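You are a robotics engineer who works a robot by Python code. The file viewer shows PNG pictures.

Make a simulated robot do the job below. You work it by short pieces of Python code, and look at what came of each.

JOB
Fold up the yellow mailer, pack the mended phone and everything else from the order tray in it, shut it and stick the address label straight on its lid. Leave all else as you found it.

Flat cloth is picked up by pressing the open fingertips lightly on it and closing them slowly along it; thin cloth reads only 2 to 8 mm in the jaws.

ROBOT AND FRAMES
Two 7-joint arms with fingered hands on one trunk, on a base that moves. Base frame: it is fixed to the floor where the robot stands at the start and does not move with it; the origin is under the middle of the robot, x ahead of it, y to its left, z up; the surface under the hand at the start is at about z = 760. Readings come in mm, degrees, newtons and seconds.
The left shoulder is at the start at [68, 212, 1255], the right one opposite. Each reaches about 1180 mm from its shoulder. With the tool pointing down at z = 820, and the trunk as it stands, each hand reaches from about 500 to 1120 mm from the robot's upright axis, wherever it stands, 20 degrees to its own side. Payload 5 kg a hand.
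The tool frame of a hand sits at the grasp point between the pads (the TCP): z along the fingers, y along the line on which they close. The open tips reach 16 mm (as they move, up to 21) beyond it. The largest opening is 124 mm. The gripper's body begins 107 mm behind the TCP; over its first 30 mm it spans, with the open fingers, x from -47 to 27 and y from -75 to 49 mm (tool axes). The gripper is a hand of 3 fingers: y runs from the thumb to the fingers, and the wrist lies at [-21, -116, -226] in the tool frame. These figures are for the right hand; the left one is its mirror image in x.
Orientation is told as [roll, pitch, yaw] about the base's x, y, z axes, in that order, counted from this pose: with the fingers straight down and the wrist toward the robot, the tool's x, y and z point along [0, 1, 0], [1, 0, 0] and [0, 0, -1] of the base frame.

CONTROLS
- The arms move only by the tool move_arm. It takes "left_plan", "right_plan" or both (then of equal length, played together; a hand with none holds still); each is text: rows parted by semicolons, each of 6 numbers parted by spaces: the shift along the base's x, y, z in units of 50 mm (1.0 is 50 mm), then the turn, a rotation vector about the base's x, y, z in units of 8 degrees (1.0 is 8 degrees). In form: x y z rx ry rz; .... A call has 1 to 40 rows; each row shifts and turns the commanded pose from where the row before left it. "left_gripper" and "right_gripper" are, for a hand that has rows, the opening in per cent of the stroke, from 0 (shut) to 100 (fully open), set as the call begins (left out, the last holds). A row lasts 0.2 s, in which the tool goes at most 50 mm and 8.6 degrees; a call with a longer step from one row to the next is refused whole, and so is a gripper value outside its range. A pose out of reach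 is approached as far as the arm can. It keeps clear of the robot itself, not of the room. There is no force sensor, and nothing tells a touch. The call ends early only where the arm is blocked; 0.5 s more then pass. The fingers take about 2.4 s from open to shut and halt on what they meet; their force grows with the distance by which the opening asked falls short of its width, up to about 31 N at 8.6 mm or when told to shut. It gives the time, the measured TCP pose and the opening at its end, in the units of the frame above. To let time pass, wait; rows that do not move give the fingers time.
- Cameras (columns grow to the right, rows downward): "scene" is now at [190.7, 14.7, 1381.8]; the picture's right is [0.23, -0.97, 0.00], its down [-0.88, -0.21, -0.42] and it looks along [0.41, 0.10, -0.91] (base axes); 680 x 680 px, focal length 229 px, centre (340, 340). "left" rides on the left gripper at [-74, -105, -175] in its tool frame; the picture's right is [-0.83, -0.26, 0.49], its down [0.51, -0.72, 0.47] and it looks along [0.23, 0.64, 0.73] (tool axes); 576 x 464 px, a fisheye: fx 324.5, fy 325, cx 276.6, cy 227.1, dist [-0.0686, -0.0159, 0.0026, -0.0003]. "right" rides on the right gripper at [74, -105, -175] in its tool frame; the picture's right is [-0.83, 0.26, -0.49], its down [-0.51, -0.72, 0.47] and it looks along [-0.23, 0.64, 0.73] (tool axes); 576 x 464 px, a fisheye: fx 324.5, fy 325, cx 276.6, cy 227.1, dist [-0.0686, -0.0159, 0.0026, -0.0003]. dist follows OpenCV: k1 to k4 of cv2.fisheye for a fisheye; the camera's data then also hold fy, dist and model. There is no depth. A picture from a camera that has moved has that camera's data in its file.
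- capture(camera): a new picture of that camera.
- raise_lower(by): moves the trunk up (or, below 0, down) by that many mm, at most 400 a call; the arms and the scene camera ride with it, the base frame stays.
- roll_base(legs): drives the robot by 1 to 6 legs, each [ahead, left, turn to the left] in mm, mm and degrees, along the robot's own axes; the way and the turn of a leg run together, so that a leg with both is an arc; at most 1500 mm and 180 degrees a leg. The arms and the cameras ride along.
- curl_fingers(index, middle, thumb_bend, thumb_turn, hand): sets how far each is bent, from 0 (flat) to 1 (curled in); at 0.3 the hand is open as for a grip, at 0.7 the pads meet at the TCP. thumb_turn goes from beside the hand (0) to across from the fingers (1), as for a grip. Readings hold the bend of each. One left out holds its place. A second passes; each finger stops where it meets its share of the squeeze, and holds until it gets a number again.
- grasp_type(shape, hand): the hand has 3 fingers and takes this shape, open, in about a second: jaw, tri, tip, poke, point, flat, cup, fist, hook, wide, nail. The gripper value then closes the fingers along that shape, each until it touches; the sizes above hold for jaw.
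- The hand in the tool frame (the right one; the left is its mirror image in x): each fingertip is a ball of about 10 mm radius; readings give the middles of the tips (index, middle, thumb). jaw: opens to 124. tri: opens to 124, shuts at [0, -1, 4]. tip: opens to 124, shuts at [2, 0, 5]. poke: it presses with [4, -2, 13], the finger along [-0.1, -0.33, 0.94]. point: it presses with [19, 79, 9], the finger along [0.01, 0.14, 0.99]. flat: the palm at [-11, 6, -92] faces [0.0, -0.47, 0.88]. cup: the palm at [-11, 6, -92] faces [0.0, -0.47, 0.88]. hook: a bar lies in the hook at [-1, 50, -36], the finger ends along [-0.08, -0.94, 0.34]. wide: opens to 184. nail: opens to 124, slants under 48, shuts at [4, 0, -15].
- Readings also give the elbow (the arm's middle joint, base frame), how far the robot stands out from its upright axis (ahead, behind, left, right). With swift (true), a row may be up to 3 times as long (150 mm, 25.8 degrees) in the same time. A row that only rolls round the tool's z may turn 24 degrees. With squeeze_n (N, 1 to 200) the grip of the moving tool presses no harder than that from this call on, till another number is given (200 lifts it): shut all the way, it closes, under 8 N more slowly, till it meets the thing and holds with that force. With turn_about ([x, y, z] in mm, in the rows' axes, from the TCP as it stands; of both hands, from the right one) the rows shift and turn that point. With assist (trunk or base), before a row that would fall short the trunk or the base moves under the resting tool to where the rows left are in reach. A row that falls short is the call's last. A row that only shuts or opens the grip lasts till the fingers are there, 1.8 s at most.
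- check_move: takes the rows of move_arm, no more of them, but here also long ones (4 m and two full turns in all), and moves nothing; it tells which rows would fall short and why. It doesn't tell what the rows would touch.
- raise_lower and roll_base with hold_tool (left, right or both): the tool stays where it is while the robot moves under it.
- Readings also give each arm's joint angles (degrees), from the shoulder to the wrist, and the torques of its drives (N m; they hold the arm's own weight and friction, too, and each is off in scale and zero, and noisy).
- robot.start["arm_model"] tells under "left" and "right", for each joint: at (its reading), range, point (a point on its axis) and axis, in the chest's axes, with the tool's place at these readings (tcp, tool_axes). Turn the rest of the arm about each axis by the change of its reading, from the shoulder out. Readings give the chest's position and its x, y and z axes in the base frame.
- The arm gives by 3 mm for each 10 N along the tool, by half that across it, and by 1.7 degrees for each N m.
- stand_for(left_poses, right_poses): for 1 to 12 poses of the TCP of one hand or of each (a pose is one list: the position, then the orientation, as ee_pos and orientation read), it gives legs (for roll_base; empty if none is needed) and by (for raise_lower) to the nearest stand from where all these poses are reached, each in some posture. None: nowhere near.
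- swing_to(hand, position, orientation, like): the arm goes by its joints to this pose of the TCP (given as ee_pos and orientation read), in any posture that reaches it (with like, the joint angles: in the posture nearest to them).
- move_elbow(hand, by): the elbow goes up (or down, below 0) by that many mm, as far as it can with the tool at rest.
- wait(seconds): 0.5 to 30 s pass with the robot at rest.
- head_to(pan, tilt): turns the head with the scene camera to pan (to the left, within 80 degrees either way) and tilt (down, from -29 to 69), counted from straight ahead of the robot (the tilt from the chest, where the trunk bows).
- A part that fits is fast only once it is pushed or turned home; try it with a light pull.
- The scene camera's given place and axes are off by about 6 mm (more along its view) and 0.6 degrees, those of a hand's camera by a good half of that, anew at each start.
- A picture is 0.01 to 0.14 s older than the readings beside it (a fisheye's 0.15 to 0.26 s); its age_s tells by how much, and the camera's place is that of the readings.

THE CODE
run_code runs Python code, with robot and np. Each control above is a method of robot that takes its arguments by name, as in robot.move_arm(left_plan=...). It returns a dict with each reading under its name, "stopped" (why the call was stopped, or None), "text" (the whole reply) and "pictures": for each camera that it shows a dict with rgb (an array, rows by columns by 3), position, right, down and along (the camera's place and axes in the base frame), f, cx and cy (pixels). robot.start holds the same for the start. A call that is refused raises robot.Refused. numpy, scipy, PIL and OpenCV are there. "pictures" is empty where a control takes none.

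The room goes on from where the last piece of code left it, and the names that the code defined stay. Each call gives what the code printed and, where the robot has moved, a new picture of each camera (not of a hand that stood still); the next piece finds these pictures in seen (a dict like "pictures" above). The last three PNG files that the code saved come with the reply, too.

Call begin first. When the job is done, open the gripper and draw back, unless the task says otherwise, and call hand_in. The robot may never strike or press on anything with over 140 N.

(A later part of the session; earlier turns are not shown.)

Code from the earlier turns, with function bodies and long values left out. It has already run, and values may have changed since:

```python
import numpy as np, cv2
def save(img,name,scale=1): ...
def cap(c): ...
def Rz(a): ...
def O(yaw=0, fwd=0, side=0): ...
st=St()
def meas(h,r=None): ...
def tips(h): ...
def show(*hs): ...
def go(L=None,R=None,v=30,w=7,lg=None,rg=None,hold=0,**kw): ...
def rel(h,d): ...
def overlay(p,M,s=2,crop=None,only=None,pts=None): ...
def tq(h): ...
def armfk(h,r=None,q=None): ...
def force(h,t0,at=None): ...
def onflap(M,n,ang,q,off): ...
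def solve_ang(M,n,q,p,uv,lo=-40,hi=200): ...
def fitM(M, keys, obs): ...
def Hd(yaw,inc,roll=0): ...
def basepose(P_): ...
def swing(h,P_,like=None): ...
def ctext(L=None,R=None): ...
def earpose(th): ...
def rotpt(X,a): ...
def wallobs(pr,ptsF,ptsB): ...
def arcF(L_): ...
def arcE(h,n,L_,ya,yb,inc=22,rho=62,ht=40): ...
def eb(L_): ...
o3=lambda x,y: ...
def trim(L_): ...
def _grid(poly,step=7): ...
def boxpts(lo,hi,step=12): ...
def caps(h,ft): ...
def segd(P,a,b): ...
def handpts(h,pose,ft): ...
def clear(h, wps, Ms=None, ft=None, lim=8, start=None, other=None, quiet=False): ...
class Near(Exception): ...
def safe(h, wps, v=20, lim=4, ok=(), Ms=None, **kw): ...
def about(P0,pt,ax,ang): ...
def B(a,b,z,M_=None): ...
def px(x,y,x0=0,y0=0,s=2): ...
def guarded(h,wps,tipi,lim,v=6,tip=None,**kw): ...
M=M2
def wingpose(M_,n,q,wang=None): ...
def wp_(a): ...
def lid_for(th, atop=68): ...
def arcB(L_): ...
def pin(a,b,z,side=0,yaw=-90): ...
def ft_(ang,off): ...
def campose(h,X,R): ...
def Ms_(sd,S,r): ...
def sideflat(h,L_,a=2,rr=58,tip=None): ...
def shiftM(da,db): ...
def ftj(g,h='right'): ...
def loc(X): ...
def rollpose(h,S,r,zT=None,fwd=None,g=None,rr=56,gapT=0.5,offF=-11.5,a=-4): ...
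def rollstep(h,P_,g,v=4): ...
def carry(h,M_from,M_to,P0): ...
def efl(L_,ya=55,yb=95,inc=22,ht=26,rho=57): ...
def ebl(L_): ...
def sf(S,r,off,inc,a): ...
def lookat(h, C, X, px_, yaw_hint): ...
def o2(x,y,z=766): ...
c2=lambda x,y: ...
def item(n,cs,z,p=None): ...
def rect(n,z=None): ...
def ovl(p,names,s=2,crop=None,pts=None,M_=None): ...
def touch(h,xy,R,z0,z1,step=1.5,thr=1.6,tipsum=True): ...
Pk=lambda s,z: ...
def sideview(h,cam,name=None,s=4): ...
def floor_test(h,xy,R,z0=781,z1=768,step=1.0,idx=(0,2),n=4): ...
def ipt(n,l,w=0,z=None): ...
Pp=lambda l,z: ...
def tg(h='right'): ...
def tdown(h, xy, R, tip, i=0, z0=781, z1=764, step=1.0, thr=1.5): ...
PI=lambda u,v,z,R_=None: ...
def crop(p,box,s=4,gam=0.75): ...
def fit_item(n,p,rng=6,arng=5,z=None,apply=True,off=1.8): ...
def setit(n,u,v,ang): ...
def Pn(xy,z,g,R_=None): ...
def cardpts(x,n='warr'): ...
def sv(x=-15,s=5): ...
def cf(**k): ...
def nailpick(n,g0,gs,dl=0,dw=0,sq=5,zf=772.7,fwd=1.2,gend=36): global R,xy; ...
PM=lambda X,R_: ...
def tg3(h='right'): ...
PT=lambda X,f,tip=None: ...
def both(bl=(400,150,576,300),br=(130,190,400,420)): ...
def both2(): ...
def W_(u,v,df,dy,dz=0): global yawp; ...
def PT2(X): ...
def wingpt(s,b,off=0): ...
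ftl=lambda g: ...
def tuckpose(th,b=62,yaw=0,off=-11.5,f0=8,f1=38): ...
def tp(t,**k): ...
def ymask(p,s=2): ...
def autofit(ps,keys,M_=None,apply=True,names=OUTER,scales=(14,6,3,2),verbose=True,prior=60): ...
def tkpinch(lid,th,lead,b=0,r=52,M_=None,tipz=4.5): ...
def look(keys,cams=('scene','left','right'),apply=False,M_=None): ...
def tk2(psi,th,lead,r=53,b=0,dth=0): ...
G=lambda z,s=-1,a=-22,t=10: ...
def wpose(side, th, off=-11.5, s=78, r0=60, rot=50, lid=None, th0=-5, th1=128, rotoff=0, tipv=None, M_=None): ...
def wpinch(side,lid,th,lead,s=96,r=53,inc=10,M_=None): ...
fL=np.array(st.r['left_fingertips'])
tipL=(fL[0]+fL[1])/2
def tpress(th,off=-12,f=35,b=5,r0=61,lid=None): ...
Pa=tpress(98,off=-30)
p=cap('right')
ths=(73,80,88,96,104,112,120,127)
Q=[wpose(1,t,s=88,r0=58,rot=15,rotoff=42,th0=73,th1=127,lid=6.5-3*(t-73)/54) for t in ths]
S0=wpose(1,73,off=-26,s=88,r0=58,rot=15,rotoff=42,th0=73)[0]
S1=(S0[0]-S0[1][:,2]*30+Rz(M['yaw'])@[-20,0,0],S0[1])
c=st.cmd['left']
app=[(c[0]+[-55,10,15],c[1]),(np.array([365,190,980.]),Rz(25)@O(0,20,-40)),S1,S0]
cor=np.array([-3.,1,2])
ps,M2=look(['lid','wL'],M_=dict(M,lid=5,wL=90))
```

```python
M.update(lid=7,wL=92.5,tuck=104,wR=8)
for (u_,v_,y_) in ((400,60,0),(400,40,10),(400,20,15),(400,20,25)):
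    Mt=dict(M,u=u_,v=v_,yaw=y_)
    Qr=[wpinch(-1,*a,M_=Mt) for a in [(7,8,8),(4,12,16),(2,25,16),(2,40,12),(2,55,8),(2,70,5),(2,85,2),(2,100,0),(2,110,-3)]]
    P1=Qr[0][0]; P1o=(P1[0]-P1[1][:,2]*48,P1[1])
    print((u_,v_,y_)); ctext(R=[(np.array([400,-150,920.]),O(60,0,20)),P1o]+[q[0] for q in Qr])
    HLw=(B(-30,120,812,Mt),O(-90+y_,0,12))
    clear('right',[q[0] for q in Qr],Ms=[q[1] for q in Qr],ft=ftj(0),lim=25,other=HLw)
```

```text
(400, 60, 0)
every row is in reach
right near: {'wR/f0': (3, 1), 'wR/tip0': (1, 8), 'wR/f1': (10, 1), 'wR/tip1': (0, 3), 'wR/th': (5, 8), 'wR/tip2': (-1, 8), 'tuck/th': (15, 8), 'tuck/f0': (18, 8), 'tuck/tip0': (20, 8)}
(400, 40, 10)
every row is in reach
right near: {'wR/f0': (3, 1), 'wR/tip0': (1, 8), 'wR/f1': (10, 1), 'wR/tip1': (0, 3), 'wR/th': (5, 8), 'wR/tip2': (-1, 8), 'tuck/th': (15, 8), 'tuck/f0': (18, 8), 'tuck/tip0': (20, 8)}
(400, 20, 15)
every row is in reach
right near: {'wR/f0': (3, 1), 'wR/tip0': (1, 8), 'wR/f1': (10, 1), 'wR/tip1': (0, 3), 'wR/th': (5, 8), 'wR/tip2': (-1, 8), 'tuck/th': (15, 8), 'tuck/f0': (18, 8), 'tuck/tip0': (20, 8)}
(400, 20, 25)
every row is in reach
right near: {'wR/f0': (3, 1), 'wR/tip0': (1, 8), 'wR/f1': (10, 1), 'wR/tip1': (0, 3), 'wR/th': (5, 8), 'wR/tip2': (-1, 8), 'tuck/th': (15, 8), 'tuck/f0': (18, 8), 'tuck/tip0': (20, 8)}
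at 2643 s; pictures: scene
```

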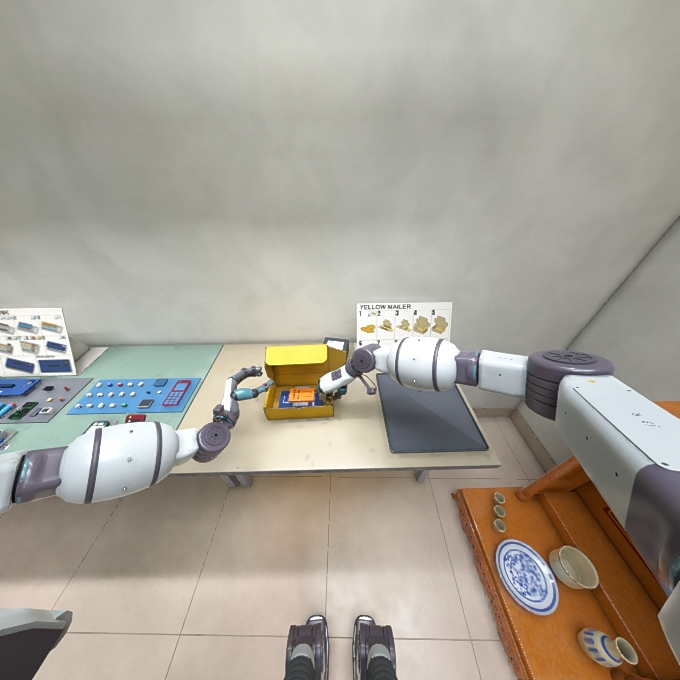

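```python
c=st.cmd['left']
safe('left',[(c[0]+[-70,50,10],c[1]),(np.array([290,290,930.]),O(-60,10,5))],v=15,w=6,lim=6,lg=27)
go(R=rel('right',[0,0,4.5]),v=1.5,hold=1); tg3()
Mt=dict(M,u=390.,v=62.,yaw=3.5)
go(R=carry('right',M,Mt,st.cmd['right']),v=4,hold=2); tg3()
M.update(u=390.,v=62.)
ps,M2=look(['u','v','yaw','lid','wL','wR'],apply=True)
G=lambda z,s=-1,a=-33,t=12:(B(a,s*120.0,z),O(-s*90+M['yaw'],0,s*t))
clear('left',[G(868,1),G(812,1)],lim=15)
safe('left',[G(868,1)],v=12,lim=6,hold=1); tg3('left')
p=cap('left'); save(overlay(p,M,s=2,pts=tips('left')),'a.png',1)
```

```text
gap 9.6 tips [[409.1, -9.6, 809.3], [433.6, -8.4, 813.7], [419.3, -33.3, 812.9]] err [-1.9  0.6  3.9]
  gap 9.3 tips [[360.4, -46.1, 808.2], [385.5, -45.1, 811.9], [370.6, -69.3, 810.2]] err [-1.6  1.7  2.1]
{'u': 394.9, 'v': 62.5, 'yaw': 1.6, 'lid': 12.4, 'wL': 92.2, 'wR': 6.8} inl 0.68 med 1.71
left near: {'tuck/f1': (13, 0), 'tuck/palm': (4, 0), 'PL/tip0': (12, 1), 'IL/tip0': (12, 1), 'PL/tip1': (13, 1), 'IL/tip1': (12, 1), 'SL/tip2': (13, 1), 'PL/tip2': (14, 1), 'wL/palm': (13, 1)}
Traceback (most recent call last):
  File "code293", line 10, in <module>
    safe('left',[G(868,1)],v=12,lim=6,hold=1); tg3('left')
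    ~~~~^^^^^^^^^^^^^^^^^^^^^^^^^^^^^^^^^^^^^
Near: {('tuck', 'palm'): (4, 0)}
at 2653 s; pictures: scene, right, left
```

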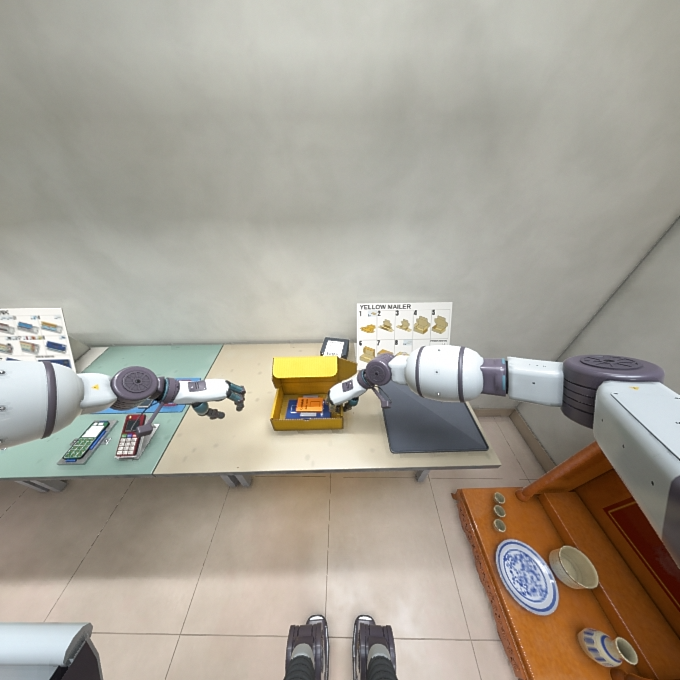

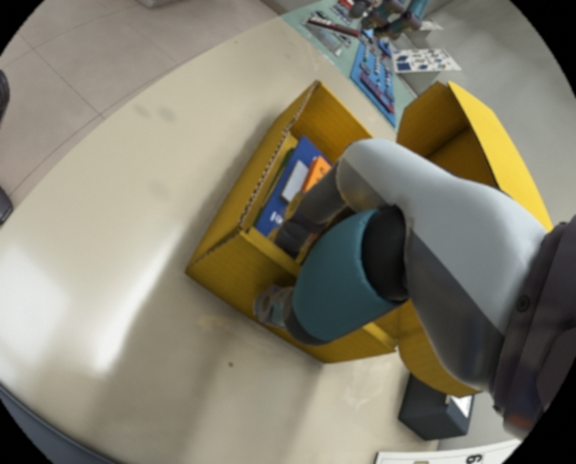

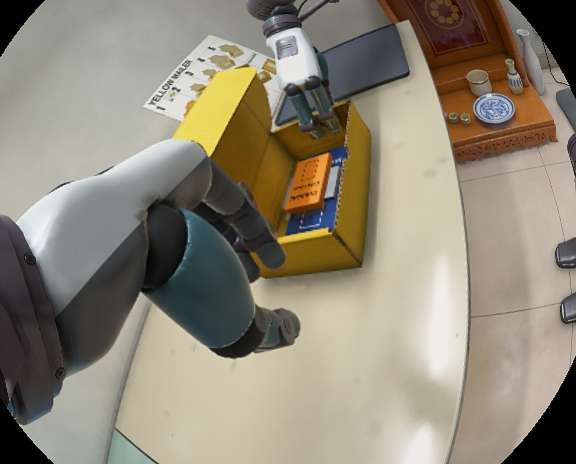

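```python
G=lambda z,s=-1,a=-33,t=22:(B(a,s*120.0,z),O(-s*90+M['yaw'],0,s*t))
Gup=(G(866,1)[0]+[-12,0,0],G(866,1)[1])
clear('left',[Gup,G(812,1)],lim=18)
safe('left',[Gup],v=12,lim=8,hold=1); tg3('left')
p=cap('left'); save(overlay(p,M,s=2,pts=tips('left')),'a.png',1)
e=meas('left')[0]-st.cmd['left'][0]; print(loc(tips('left')[:2].mean(0)),loc(tips('left')[2]))
go(L=(G(812,1)[0]-e*[1,1,0],G(812,1)[1]),v=7,hold=1); tg3('left')
go(L=rel('left',[0,0,0]),lg=0,squeeze_n=200,hold=7); tg3('left')
go(L=rel('left',[0,0,-4]),v=1.5,hold=1); tg3('left')
```

```text
left near: {'PL/tip0': (12, 1), 'IL/tip0': (12, 1), 'eFL/tip0': (15, 1), 'PL/tip1': (12, 1), 'IL/tip1': (12, 1), 'SL/tip2': (13, 1), 'PL/tip2': (14, 1), 'SL/tip0': (18, 1), 'eFL/tip1': (16, 1), 'eFL/tip2': (17, 1), 'F/f0': (16, 1), 'SL/th': (18, 1), 'PL/th': (18, 1)}
  gap 34.9 tips [[344.2, 156.0, 855.6], [364.7, 156.2, 864.9], [348.6, 209.7, 861.2]] err [ 1.7  0.7 -2.8]
[-37.8  94.7  98.2] [-42.2 148.4  99.2]
  gap 34.9 tips [[353.7, 153.5, 798.8], [375.1, 153.3, 808.0], [359.0, 206.8, 804.2]] err [ 1.9 -1.5 -5.7]
  gap 5.3 tips [[353.6, 171.4, 798.8], [373.8, 169.6, 808.9], [358.4, 193.3, 803.0]] err [ 0.8 -1.1 -5.8]
  gap 4.7 tips [[354.7, 172.5, 800.6], [372.0, 171.2, 808.2], [358.6, 195.6, 804.3]] err [-1.   0.6 -2.5]
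at 2663 s; pictures: scene, left, a.png
```

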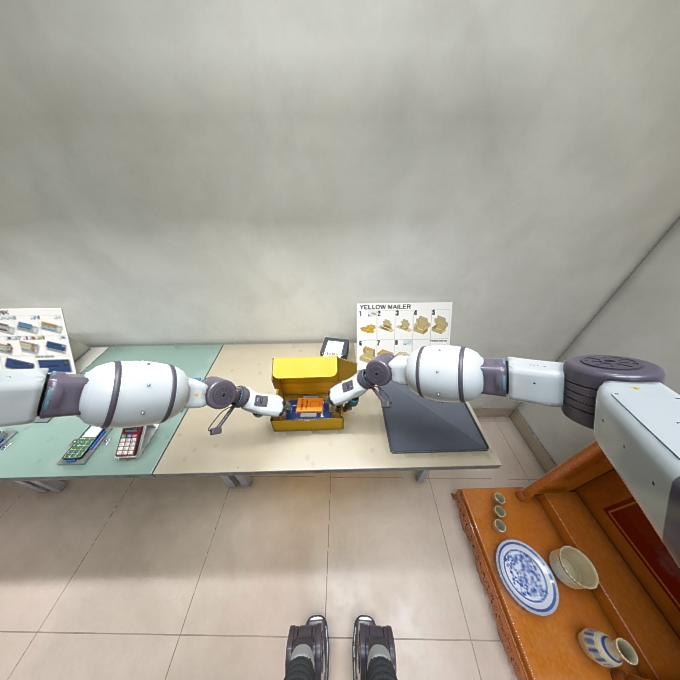

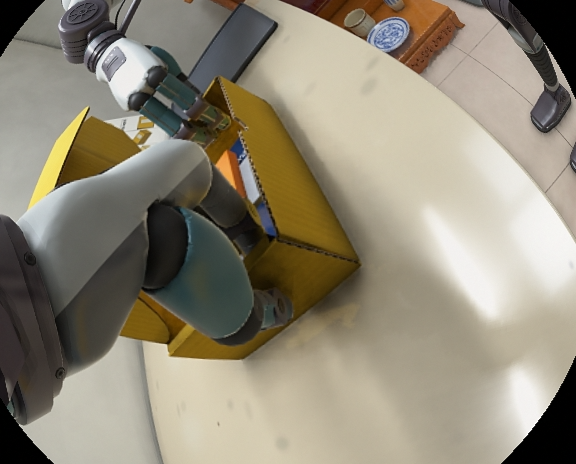

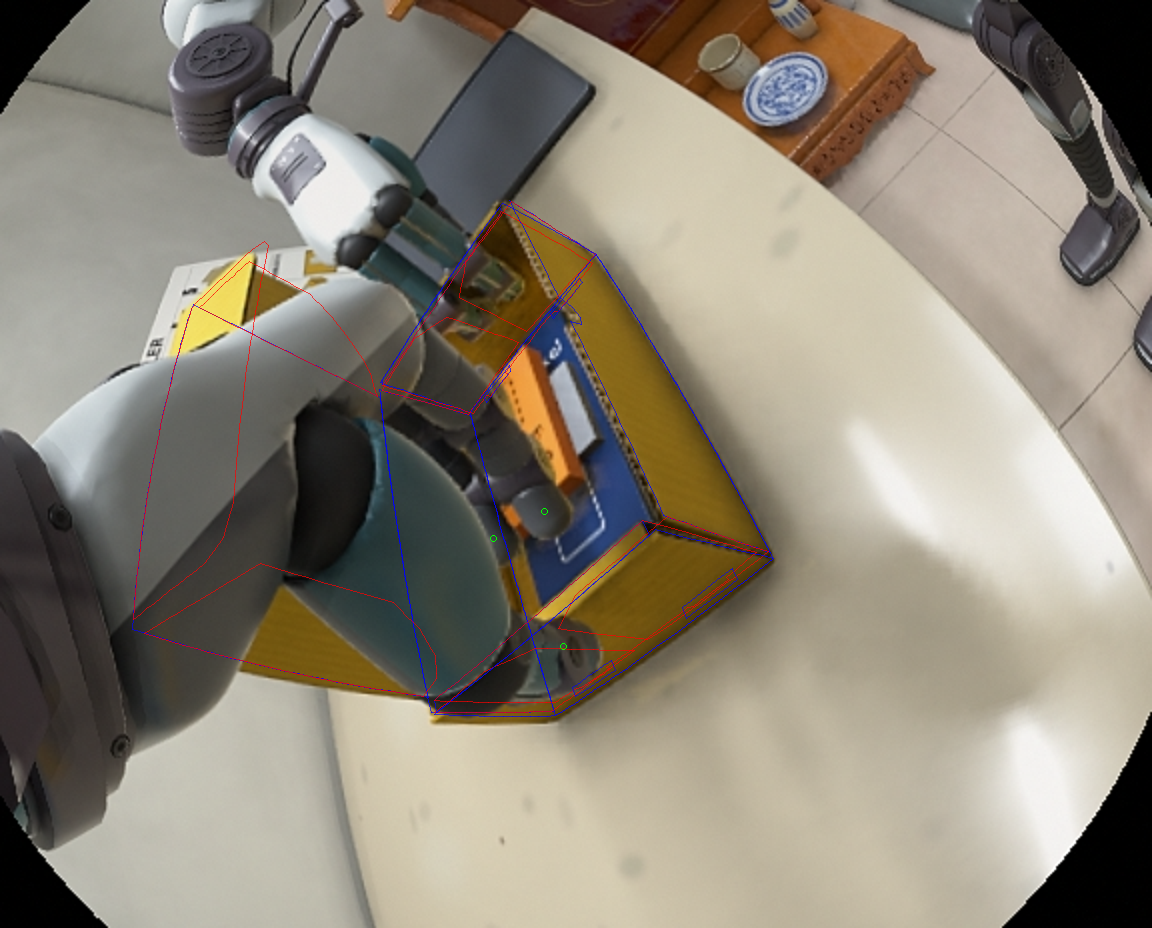

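```python
go(R=rel('right',[0,0,0]),rg=27,hold=6); tg3()
ex=[G(835,-1,a=-28,t=16),(G(868,-1)[0]+[-12,0,0],G(868,-1)[1]),(np.array([330,-150,885.]),O(80,0,-15)),(np.array([380,-220,915.]),O(35,0,35))]
clear('right',ex,lim=18)
safe('right',ex,v=10,w=5,lim=7,hold=1)
ps,M2=look(['u','v','yaw','lid','wL','wR'],apply=True)
P1=wpinch(-1,M['lid'],M['wR'],8)[0]; P1o=(P1[0]-P1[1][:,2]*48,P1[1])
safe('right',[P1o],v=12,w=5,lim=7,hold=1,rg=31); tg3()
ps,M2=look(['u','v','yaw','lid','wL','wR'],apply=True)
save(overlay(ps[2],M,s=2,pts=tips('right')),'a.png',1)
save(overlay(ps[1],M,s=3,crop=(0,60,300,380)),'b.png',1)
```

```text
gap 31.7 tips [[362.3, -36.1, 809.2], [384.8, -33.7, 812.5], [372.9, -89.7, 810.6]] err [-1.4  1.4  3.7]
right near: {'IR/f0': (17, 0), 'eFR/tip0': (12, 0), 'SR/tip0': (15, 0), 'IR/tip0': (8, 0), 'eFR/tip1': (13, 0), 'SR/tip1': (16, 0), 'IR/tip1': (10, 0), 'SR/tip2': (14, 1), 'PR/tip0': (12, 1), 'PR/tip1': (13, 1), 'eFR/tip2': (17, 1), 'PR/tip2': (14, 1)}
{'u': 394.4, 'v': 63.5, 'yaw': 2.2, 'lid': 9.3, 'wL': 91.6, 'wR': 10.9} inl 0.63 med 2.12
  gap 36.1 tips [[476.1, -149.8, 952.1], [476.8, -153.7, 928.1], [419.0, -134.6, 937.3]] err [-1.5 -0.2  1. ]
{'u': 393.3, 'v': 64.6, 'yaw': 2.0, 'lid': 12.6, 'wL': 94.5, 'wR': 8.3} inl 0.66 med 1.86
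at 2676 s; pictures: scene, right, a.png, b.png
```

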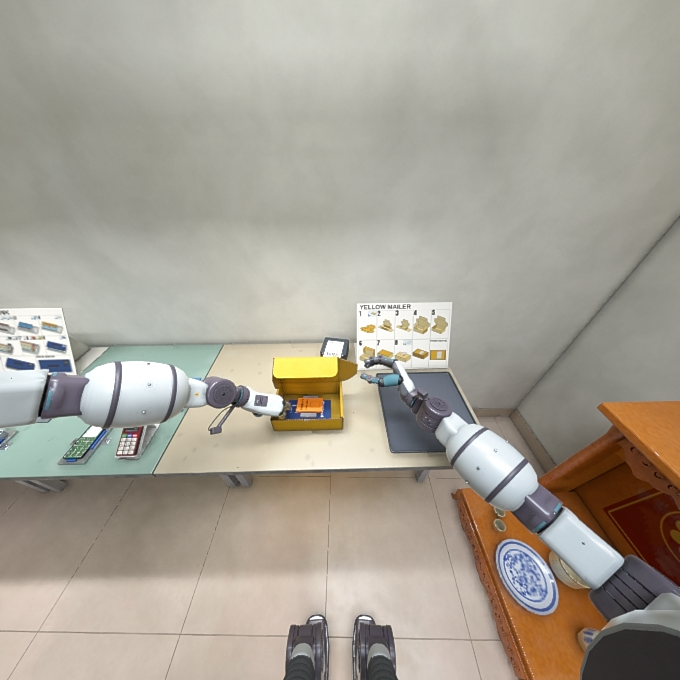

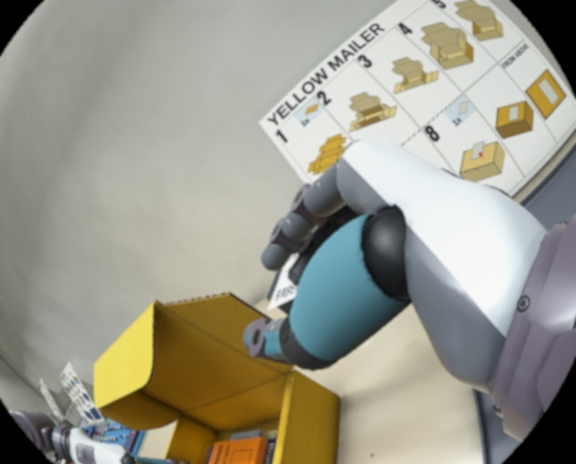

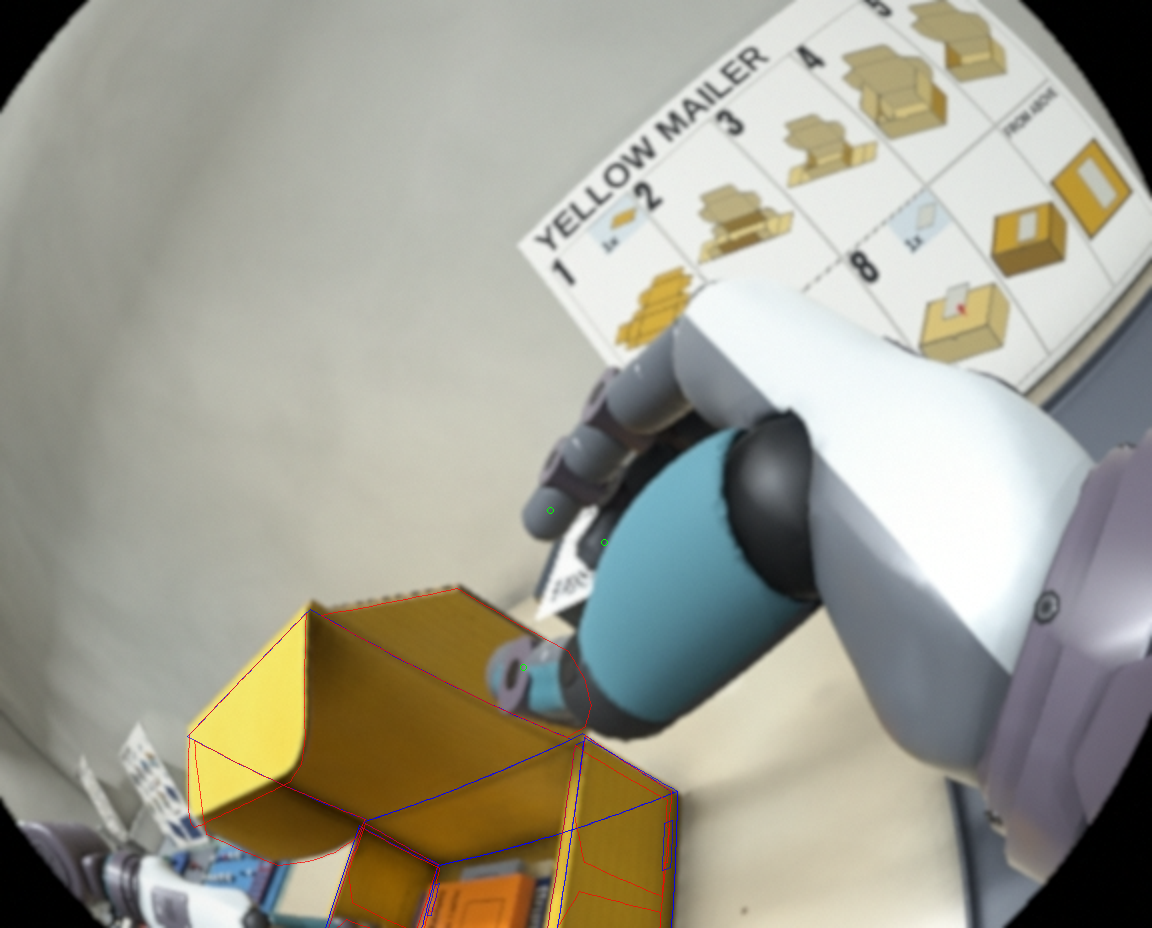

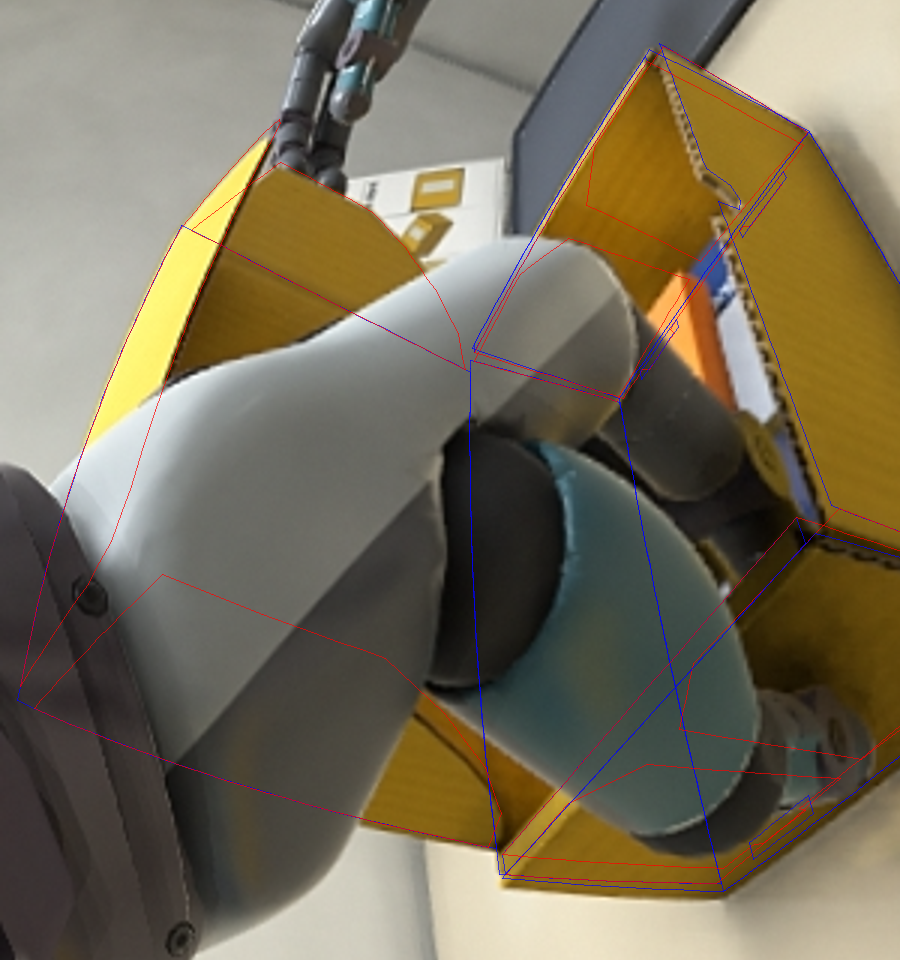

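```python
M.update(wL=92.5,v=63.8)
Q=[wpinch(-1,*a) for a in [(12.3,8,8),(8,10,14),(4,15,18),(2,26,16),(2,40,12),(2,55,8),(2,70,5),(2,85,2),(2,100,0),(2,110,-3)]]
clear('right',[q[0] for q in Q],Ms=[q[1] for q in Q],ft=ftj(0),lim=40); ctext(R=[q[0] for q in Q])
go(L=rel('left',[0,0,-1.5]),v=1)
go(R=Q[0][0],v=8,hold=1); tg3()
go(R=rel('right',[0,0,0]),rg=0,squeeze_n=200,hold=7); tg3()
for q in Q[1:6]:
    go(R=q[0],v=3.5,w=2.5); tg3()
go(R=rel('right',[0,0,0]),hold=1); tg3('left')
ps,M2=look(['u','v','yaw','lid','wR'],M_=dict(Q[5][1],lid=6,wR=45))
save(overlay(ps[1],M2,s=2,pts=tips('right')),'b.png',1)
save(overlay(ps[2],M2,s=2,pts=tips('right')),'c.png',1)
```

```text
right near: {'wR/f0': (3, 2), 'wR/tip0': (1, 9), 'wR/f1': (10, 2), 'wR/tip1': (0, 4), 'wR/th': (5, 9), 'wR/tip2': (-1, 9), 'tuck/th': (15, 9), 'tuck/tip2': (25, 8), 'tuck/tip0': (20, 9), 'tuck/f0': (18, 9), 'lid/tip2': (37, 9), 'hand/wrist': (16, 9)}
every row is in reach
  gap 36.1 tips [[483.4, -102.7, 946.9], [485.5, -106.7, 923.0], [426.5, -90.1, 929.1]] err [-4.4  0.7  1.6]
  gap 0.1 tips [[462.9, -99.7, 941.2], [466.2, -103.9, 921.9], [448.7, -97.9, 933.1]] err [-3.8 -0.5  2.3]
  gap 0.1 tips [[469.9, -97.2, 944.0], [471.8, -102.8, 921.9], [455.3, -94.7, 935.8]] err [-1.7  1.   1.9]
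  gap 0.1 tips [[472.1, -98.9, 945.3], [471.4, -103.0, 921.7], [456.3, -92.6, 937.1]] err [-3.1  0.8  1.7]
  gap 0.1 tips [[465.4, -94.6, 946.0], [464.3, -100.3, 923.0], [451.4, -87.7, 938.8]] err [-2.3  1.3  2.6]
  gap 0.1 tips [[455.1, -89.6, 945.7], [453.5, -94.6, 922.5], [442.4, -80.4, 938.5]] err [-1.   1.   2.1]
  gap 0.1 tips [[443.6, -82.6, 945.3], [440.0, -87.0, 920.5], [433.0, -71.1, 938.0]] err [-1.8 -0.6  1.4]
  gap 6.0 tips [[355.4, 169.8, 800.4], [375.0, 170.6, 807.5], [358.5, 193.8, 802.9]] err [ 3.2 -1.8  0.2]
{'u': 392.8, 'v': 63.9, 'yaw': 2.7, 'lid': 7.4, 'wR': 80.2} inl 0.65 med 2.05
at 2689 s; pictures: scene, right, b.png, c.png
```

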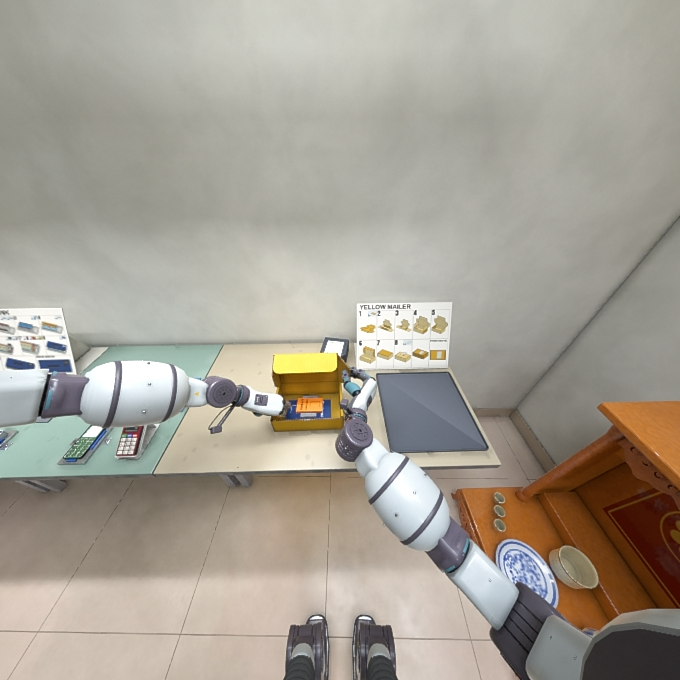

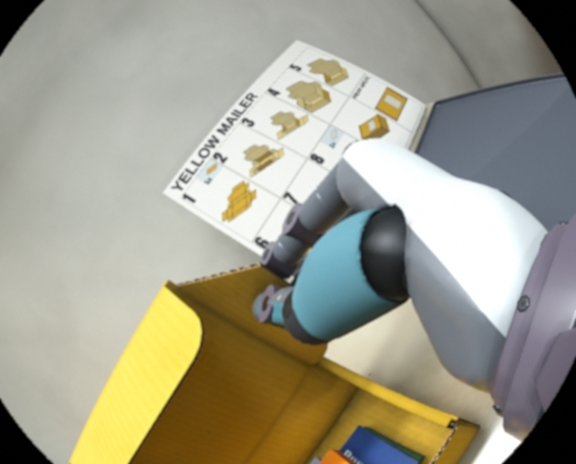

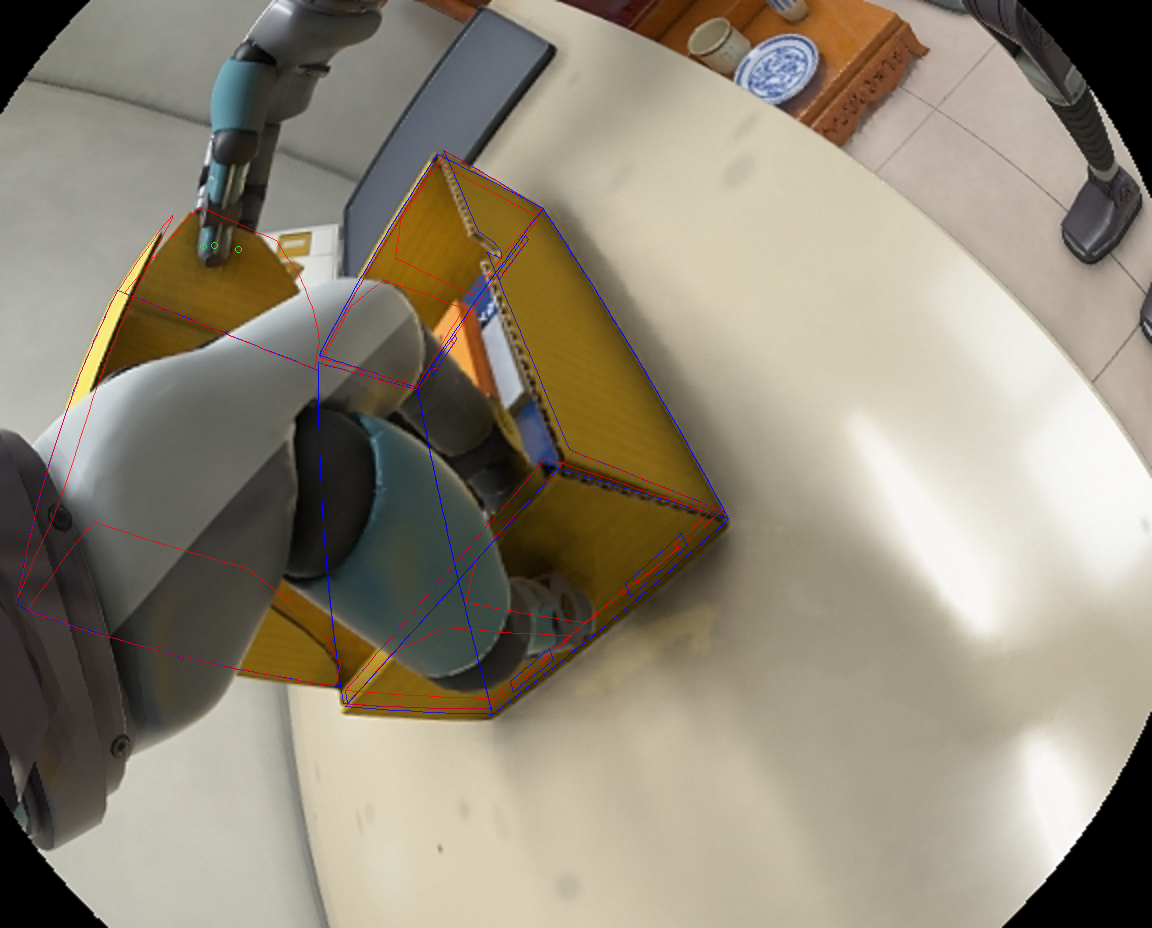

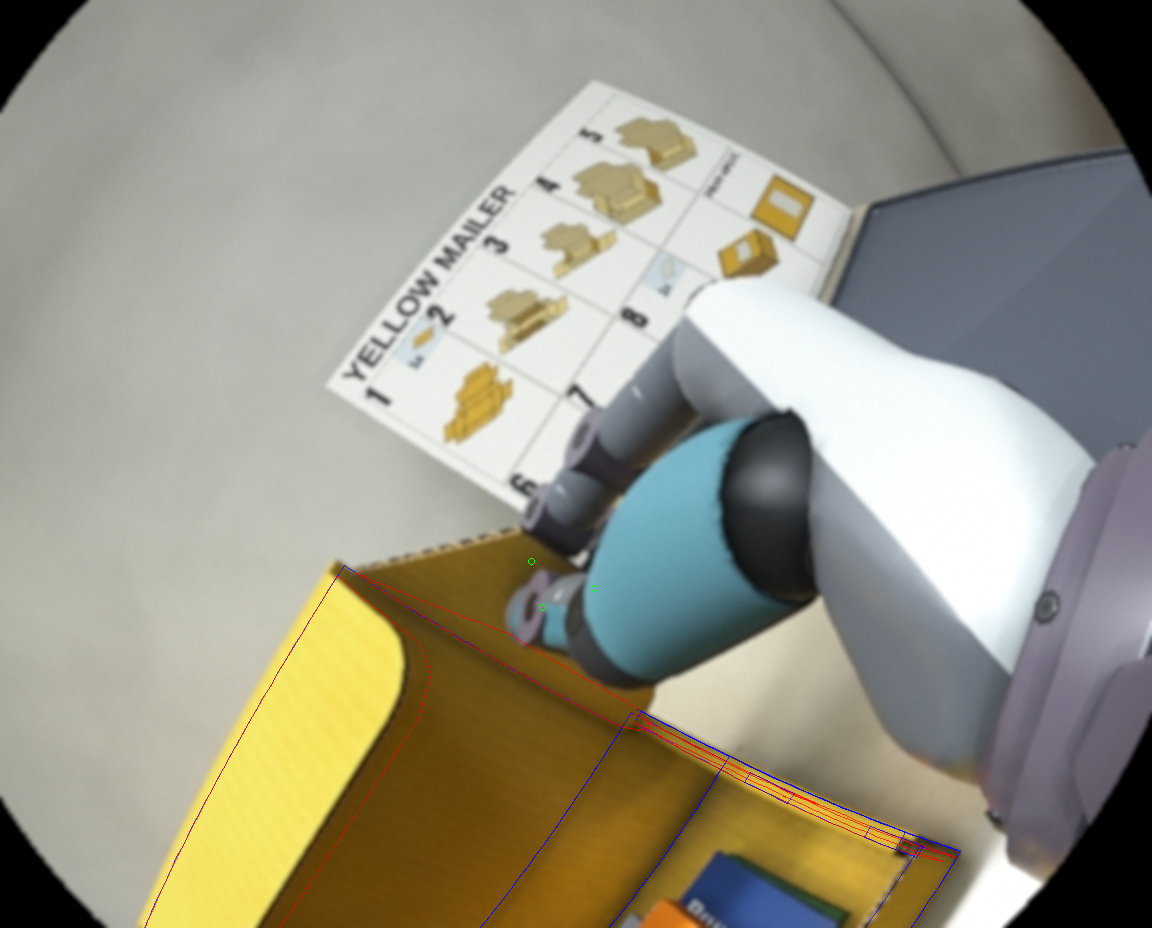

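```python
Q2=[wpinch(-1,*a) for a in [(2,70,5),(2,85,2),(2,97,0),(2,104,-3)]]
clear('right',[q[0] for q in Q2],Ms=[q[1] for q in Q2],ft=ftj(0),lim=45)
go(R=[q[0] for q in Q2],v=3.5,w=2.5,hold=5); tg3(); show('right')
Qb=[wpinch(-1,*a) for a in ((2,92,2),(2.5,80,6),(3,70,8))]
go(R=[q[0] for q in Qb],v=3.5,w=2.5,hold=1)
go(R=rel('right',[0,0,0]),rg=50,hold=7)
c=st.cmd['right']; go(R=(c[0]-c[1][:,2]*42,c[1]),v=8)
ps,M2=look(['u','v','yaw','lid','wR'],M_=dict(M,lid=7,wR=68))
save(overlay(ps[1],M2,s=3,crop=(0,60,300,380),pts=tips('right')),'b.png',1)
save(overlay(ps[2],M2,s=2,pts=tips('right')),'c.png',1)
```

```text
right near: {'wR/f0': (6, 0), 'tuck/f0': (21, 3), 'lid/tip0': (41, 3), 'tuck/tip0': (23, 3), 'wR/tip0': (1, 3), 'wR/f1': (13, 0), 'wR/tip1': (0, 0), 'tuck/th': (20, 3), 'wR/th': (5, 3), 'lid/tip2': (40, 3), 'tuck/tip2': (25, 2), 'wR/tip2': (-1, 3), 'lid/tip1': (45, 3), 'hand/wrist': (43, 3)}
  gap 0.1 tips [[429.4, -41.7, 946.5], [424.3, -42.3, 921.7], [427.8, -25.9, 939.3]] err [-1.7 -0.3  2.5]
right pos [423.7 -34.2 939.1] err [-1.7 -0.3  2.5] rerr [-0.3 -0.4 -0.1] gap 0.1 tips [[429.4, -41.7, 946.5], [424.3, -42.3, 921.7], [427.8, -25.9, 939.3]] q [23.4, -3.2, -47.9, 86.7, 106.5, 96.5, -15.2] elb [ -75.5 -212.   920.2]
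{'u': 392.7, 'v': 64.9, 'yaw': 1.7, 'lid': 9.2, 'wR': 69.1} inl 0.56 med 2.52
at 2702 s; pictures: scene, right, b.png, c.png
```

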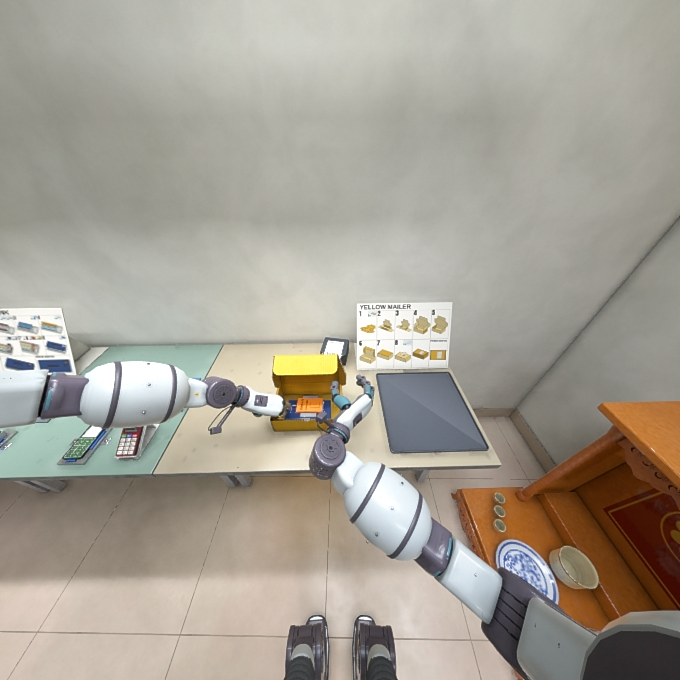

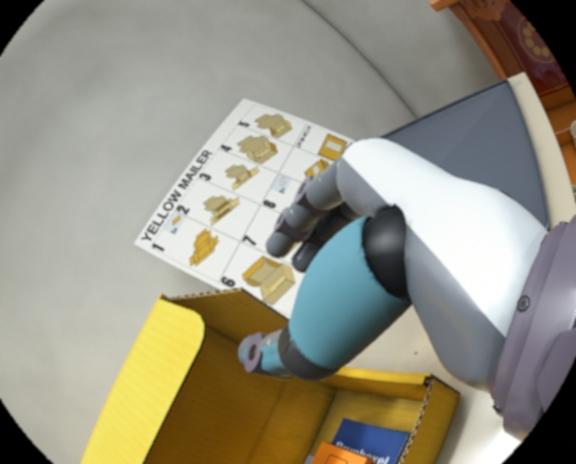

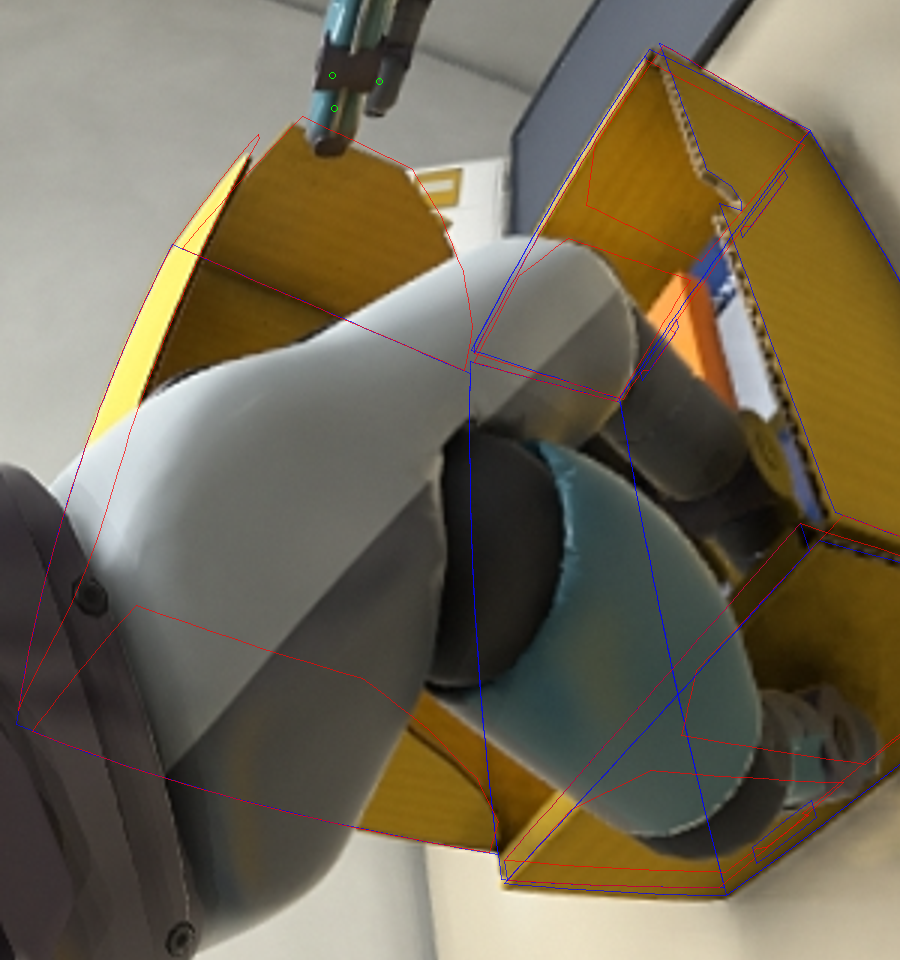

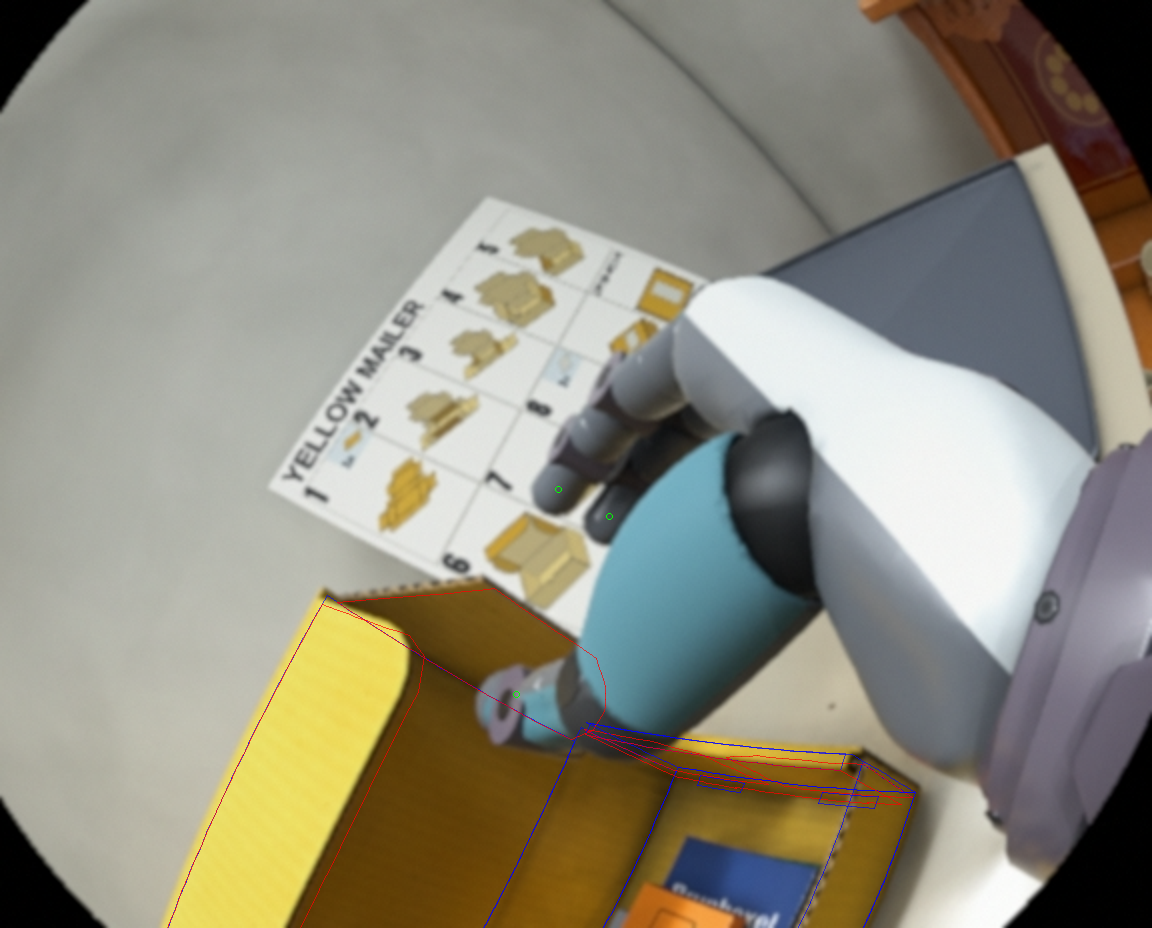

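```python
M.update(u=393,v=64,yaw=2.0,lid=8.3,wR=68)
fR=np.array(st.r['right_fingertips']); tipR=(fR[0]+fR[1])/2
ths=(68,75,82,89,96,104,112,120,127)
kw=dict(s=88,r0=58,rot=17,rotoff=40,th0=68,th1=127)
Q=[wpose(-1,t,lid=8.3-4.5*(t-68)/59,**kw) for t in ths]
S0=wpose(-1,68,off=-26,**kw)[0]; S1=(S0[0]-S0[1][:,2]*20+Rz(M['yaw'])@[-25,0,0],S0[1])
clear('right',[S1,S0],lim=15); ctext(R=[S1,S0]+[q[0] for q in Q])
clear('right',[q[0] for q in Q],Ms=[q[1] for q in Q],lim=25)
safe('right',[S1,S0],v=10,w=5,lim=6,hold=1); tg3()
cor=-(meas('right')[0]-st.cmd['right'][0])*0.7
go(R=[(q[0][0]+cor,q[0][1]) for q in Q],v=3.5,w=3,hold=8); tg3(); tg3('left')
ps,M2=look(['lid','wR'],M_=dict(M,lid=4,wR=125))
save(overlay(ps[2],M2,s=2,pts=tips('right')),'a.png',1)
go(R=[(q[0][0]+cor,q[0][1]) for q in Q[::-1][1:]],v=3,w=3,hold=3)
ps,M2=look(['lid','wR'],M_=dict(M,lid=7,wR=90))
save(overlay(ps[2],M2,s=2,pts=tips('right')),'b.png',1)
save(overlay(ps[0],M2,s=6,crop=(240,335,380,445)),'c.png',1)
```

```text
right near: {'wR/tip0': (14, 1)}
every row is in reach
right near: {'wR/f0': (14, 0), 'wR/tip0': (-1, 8), 'wR/f1': (20, 0), 'wR/tip1': (2, 0), 'tuck/f0': (22, 8)}
  gap 60.2 tips [[430.1, -91.0, 935.6], [427.6, -94.5, 913.0], [363.5, -43.3, 927.6]] err [-1.2 -0.2  1.8]
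  gap 61.9 tips [[431.4, -24.6, 938.1], [428.0, -27.2, 914.7], [380.4, 41.1, 929.4]] err [-2.1 -0.6  0.9]
  gap 5.1 tips [[352.7, 171.0, 799.5], [373.5, 171.8, 806.9], [358.1, 194.8, 803.2]] err [ 1.7 -0.5 -0.3]
{'lid': 6.0, 'wR': 130.5} inl 0.26 med 6.0
{'lid': 9.2, 'wR': 102.9} inl 0.45 med 3.57
at 2719 s; pictures: scene, right, a.png, b.png, c.png
```

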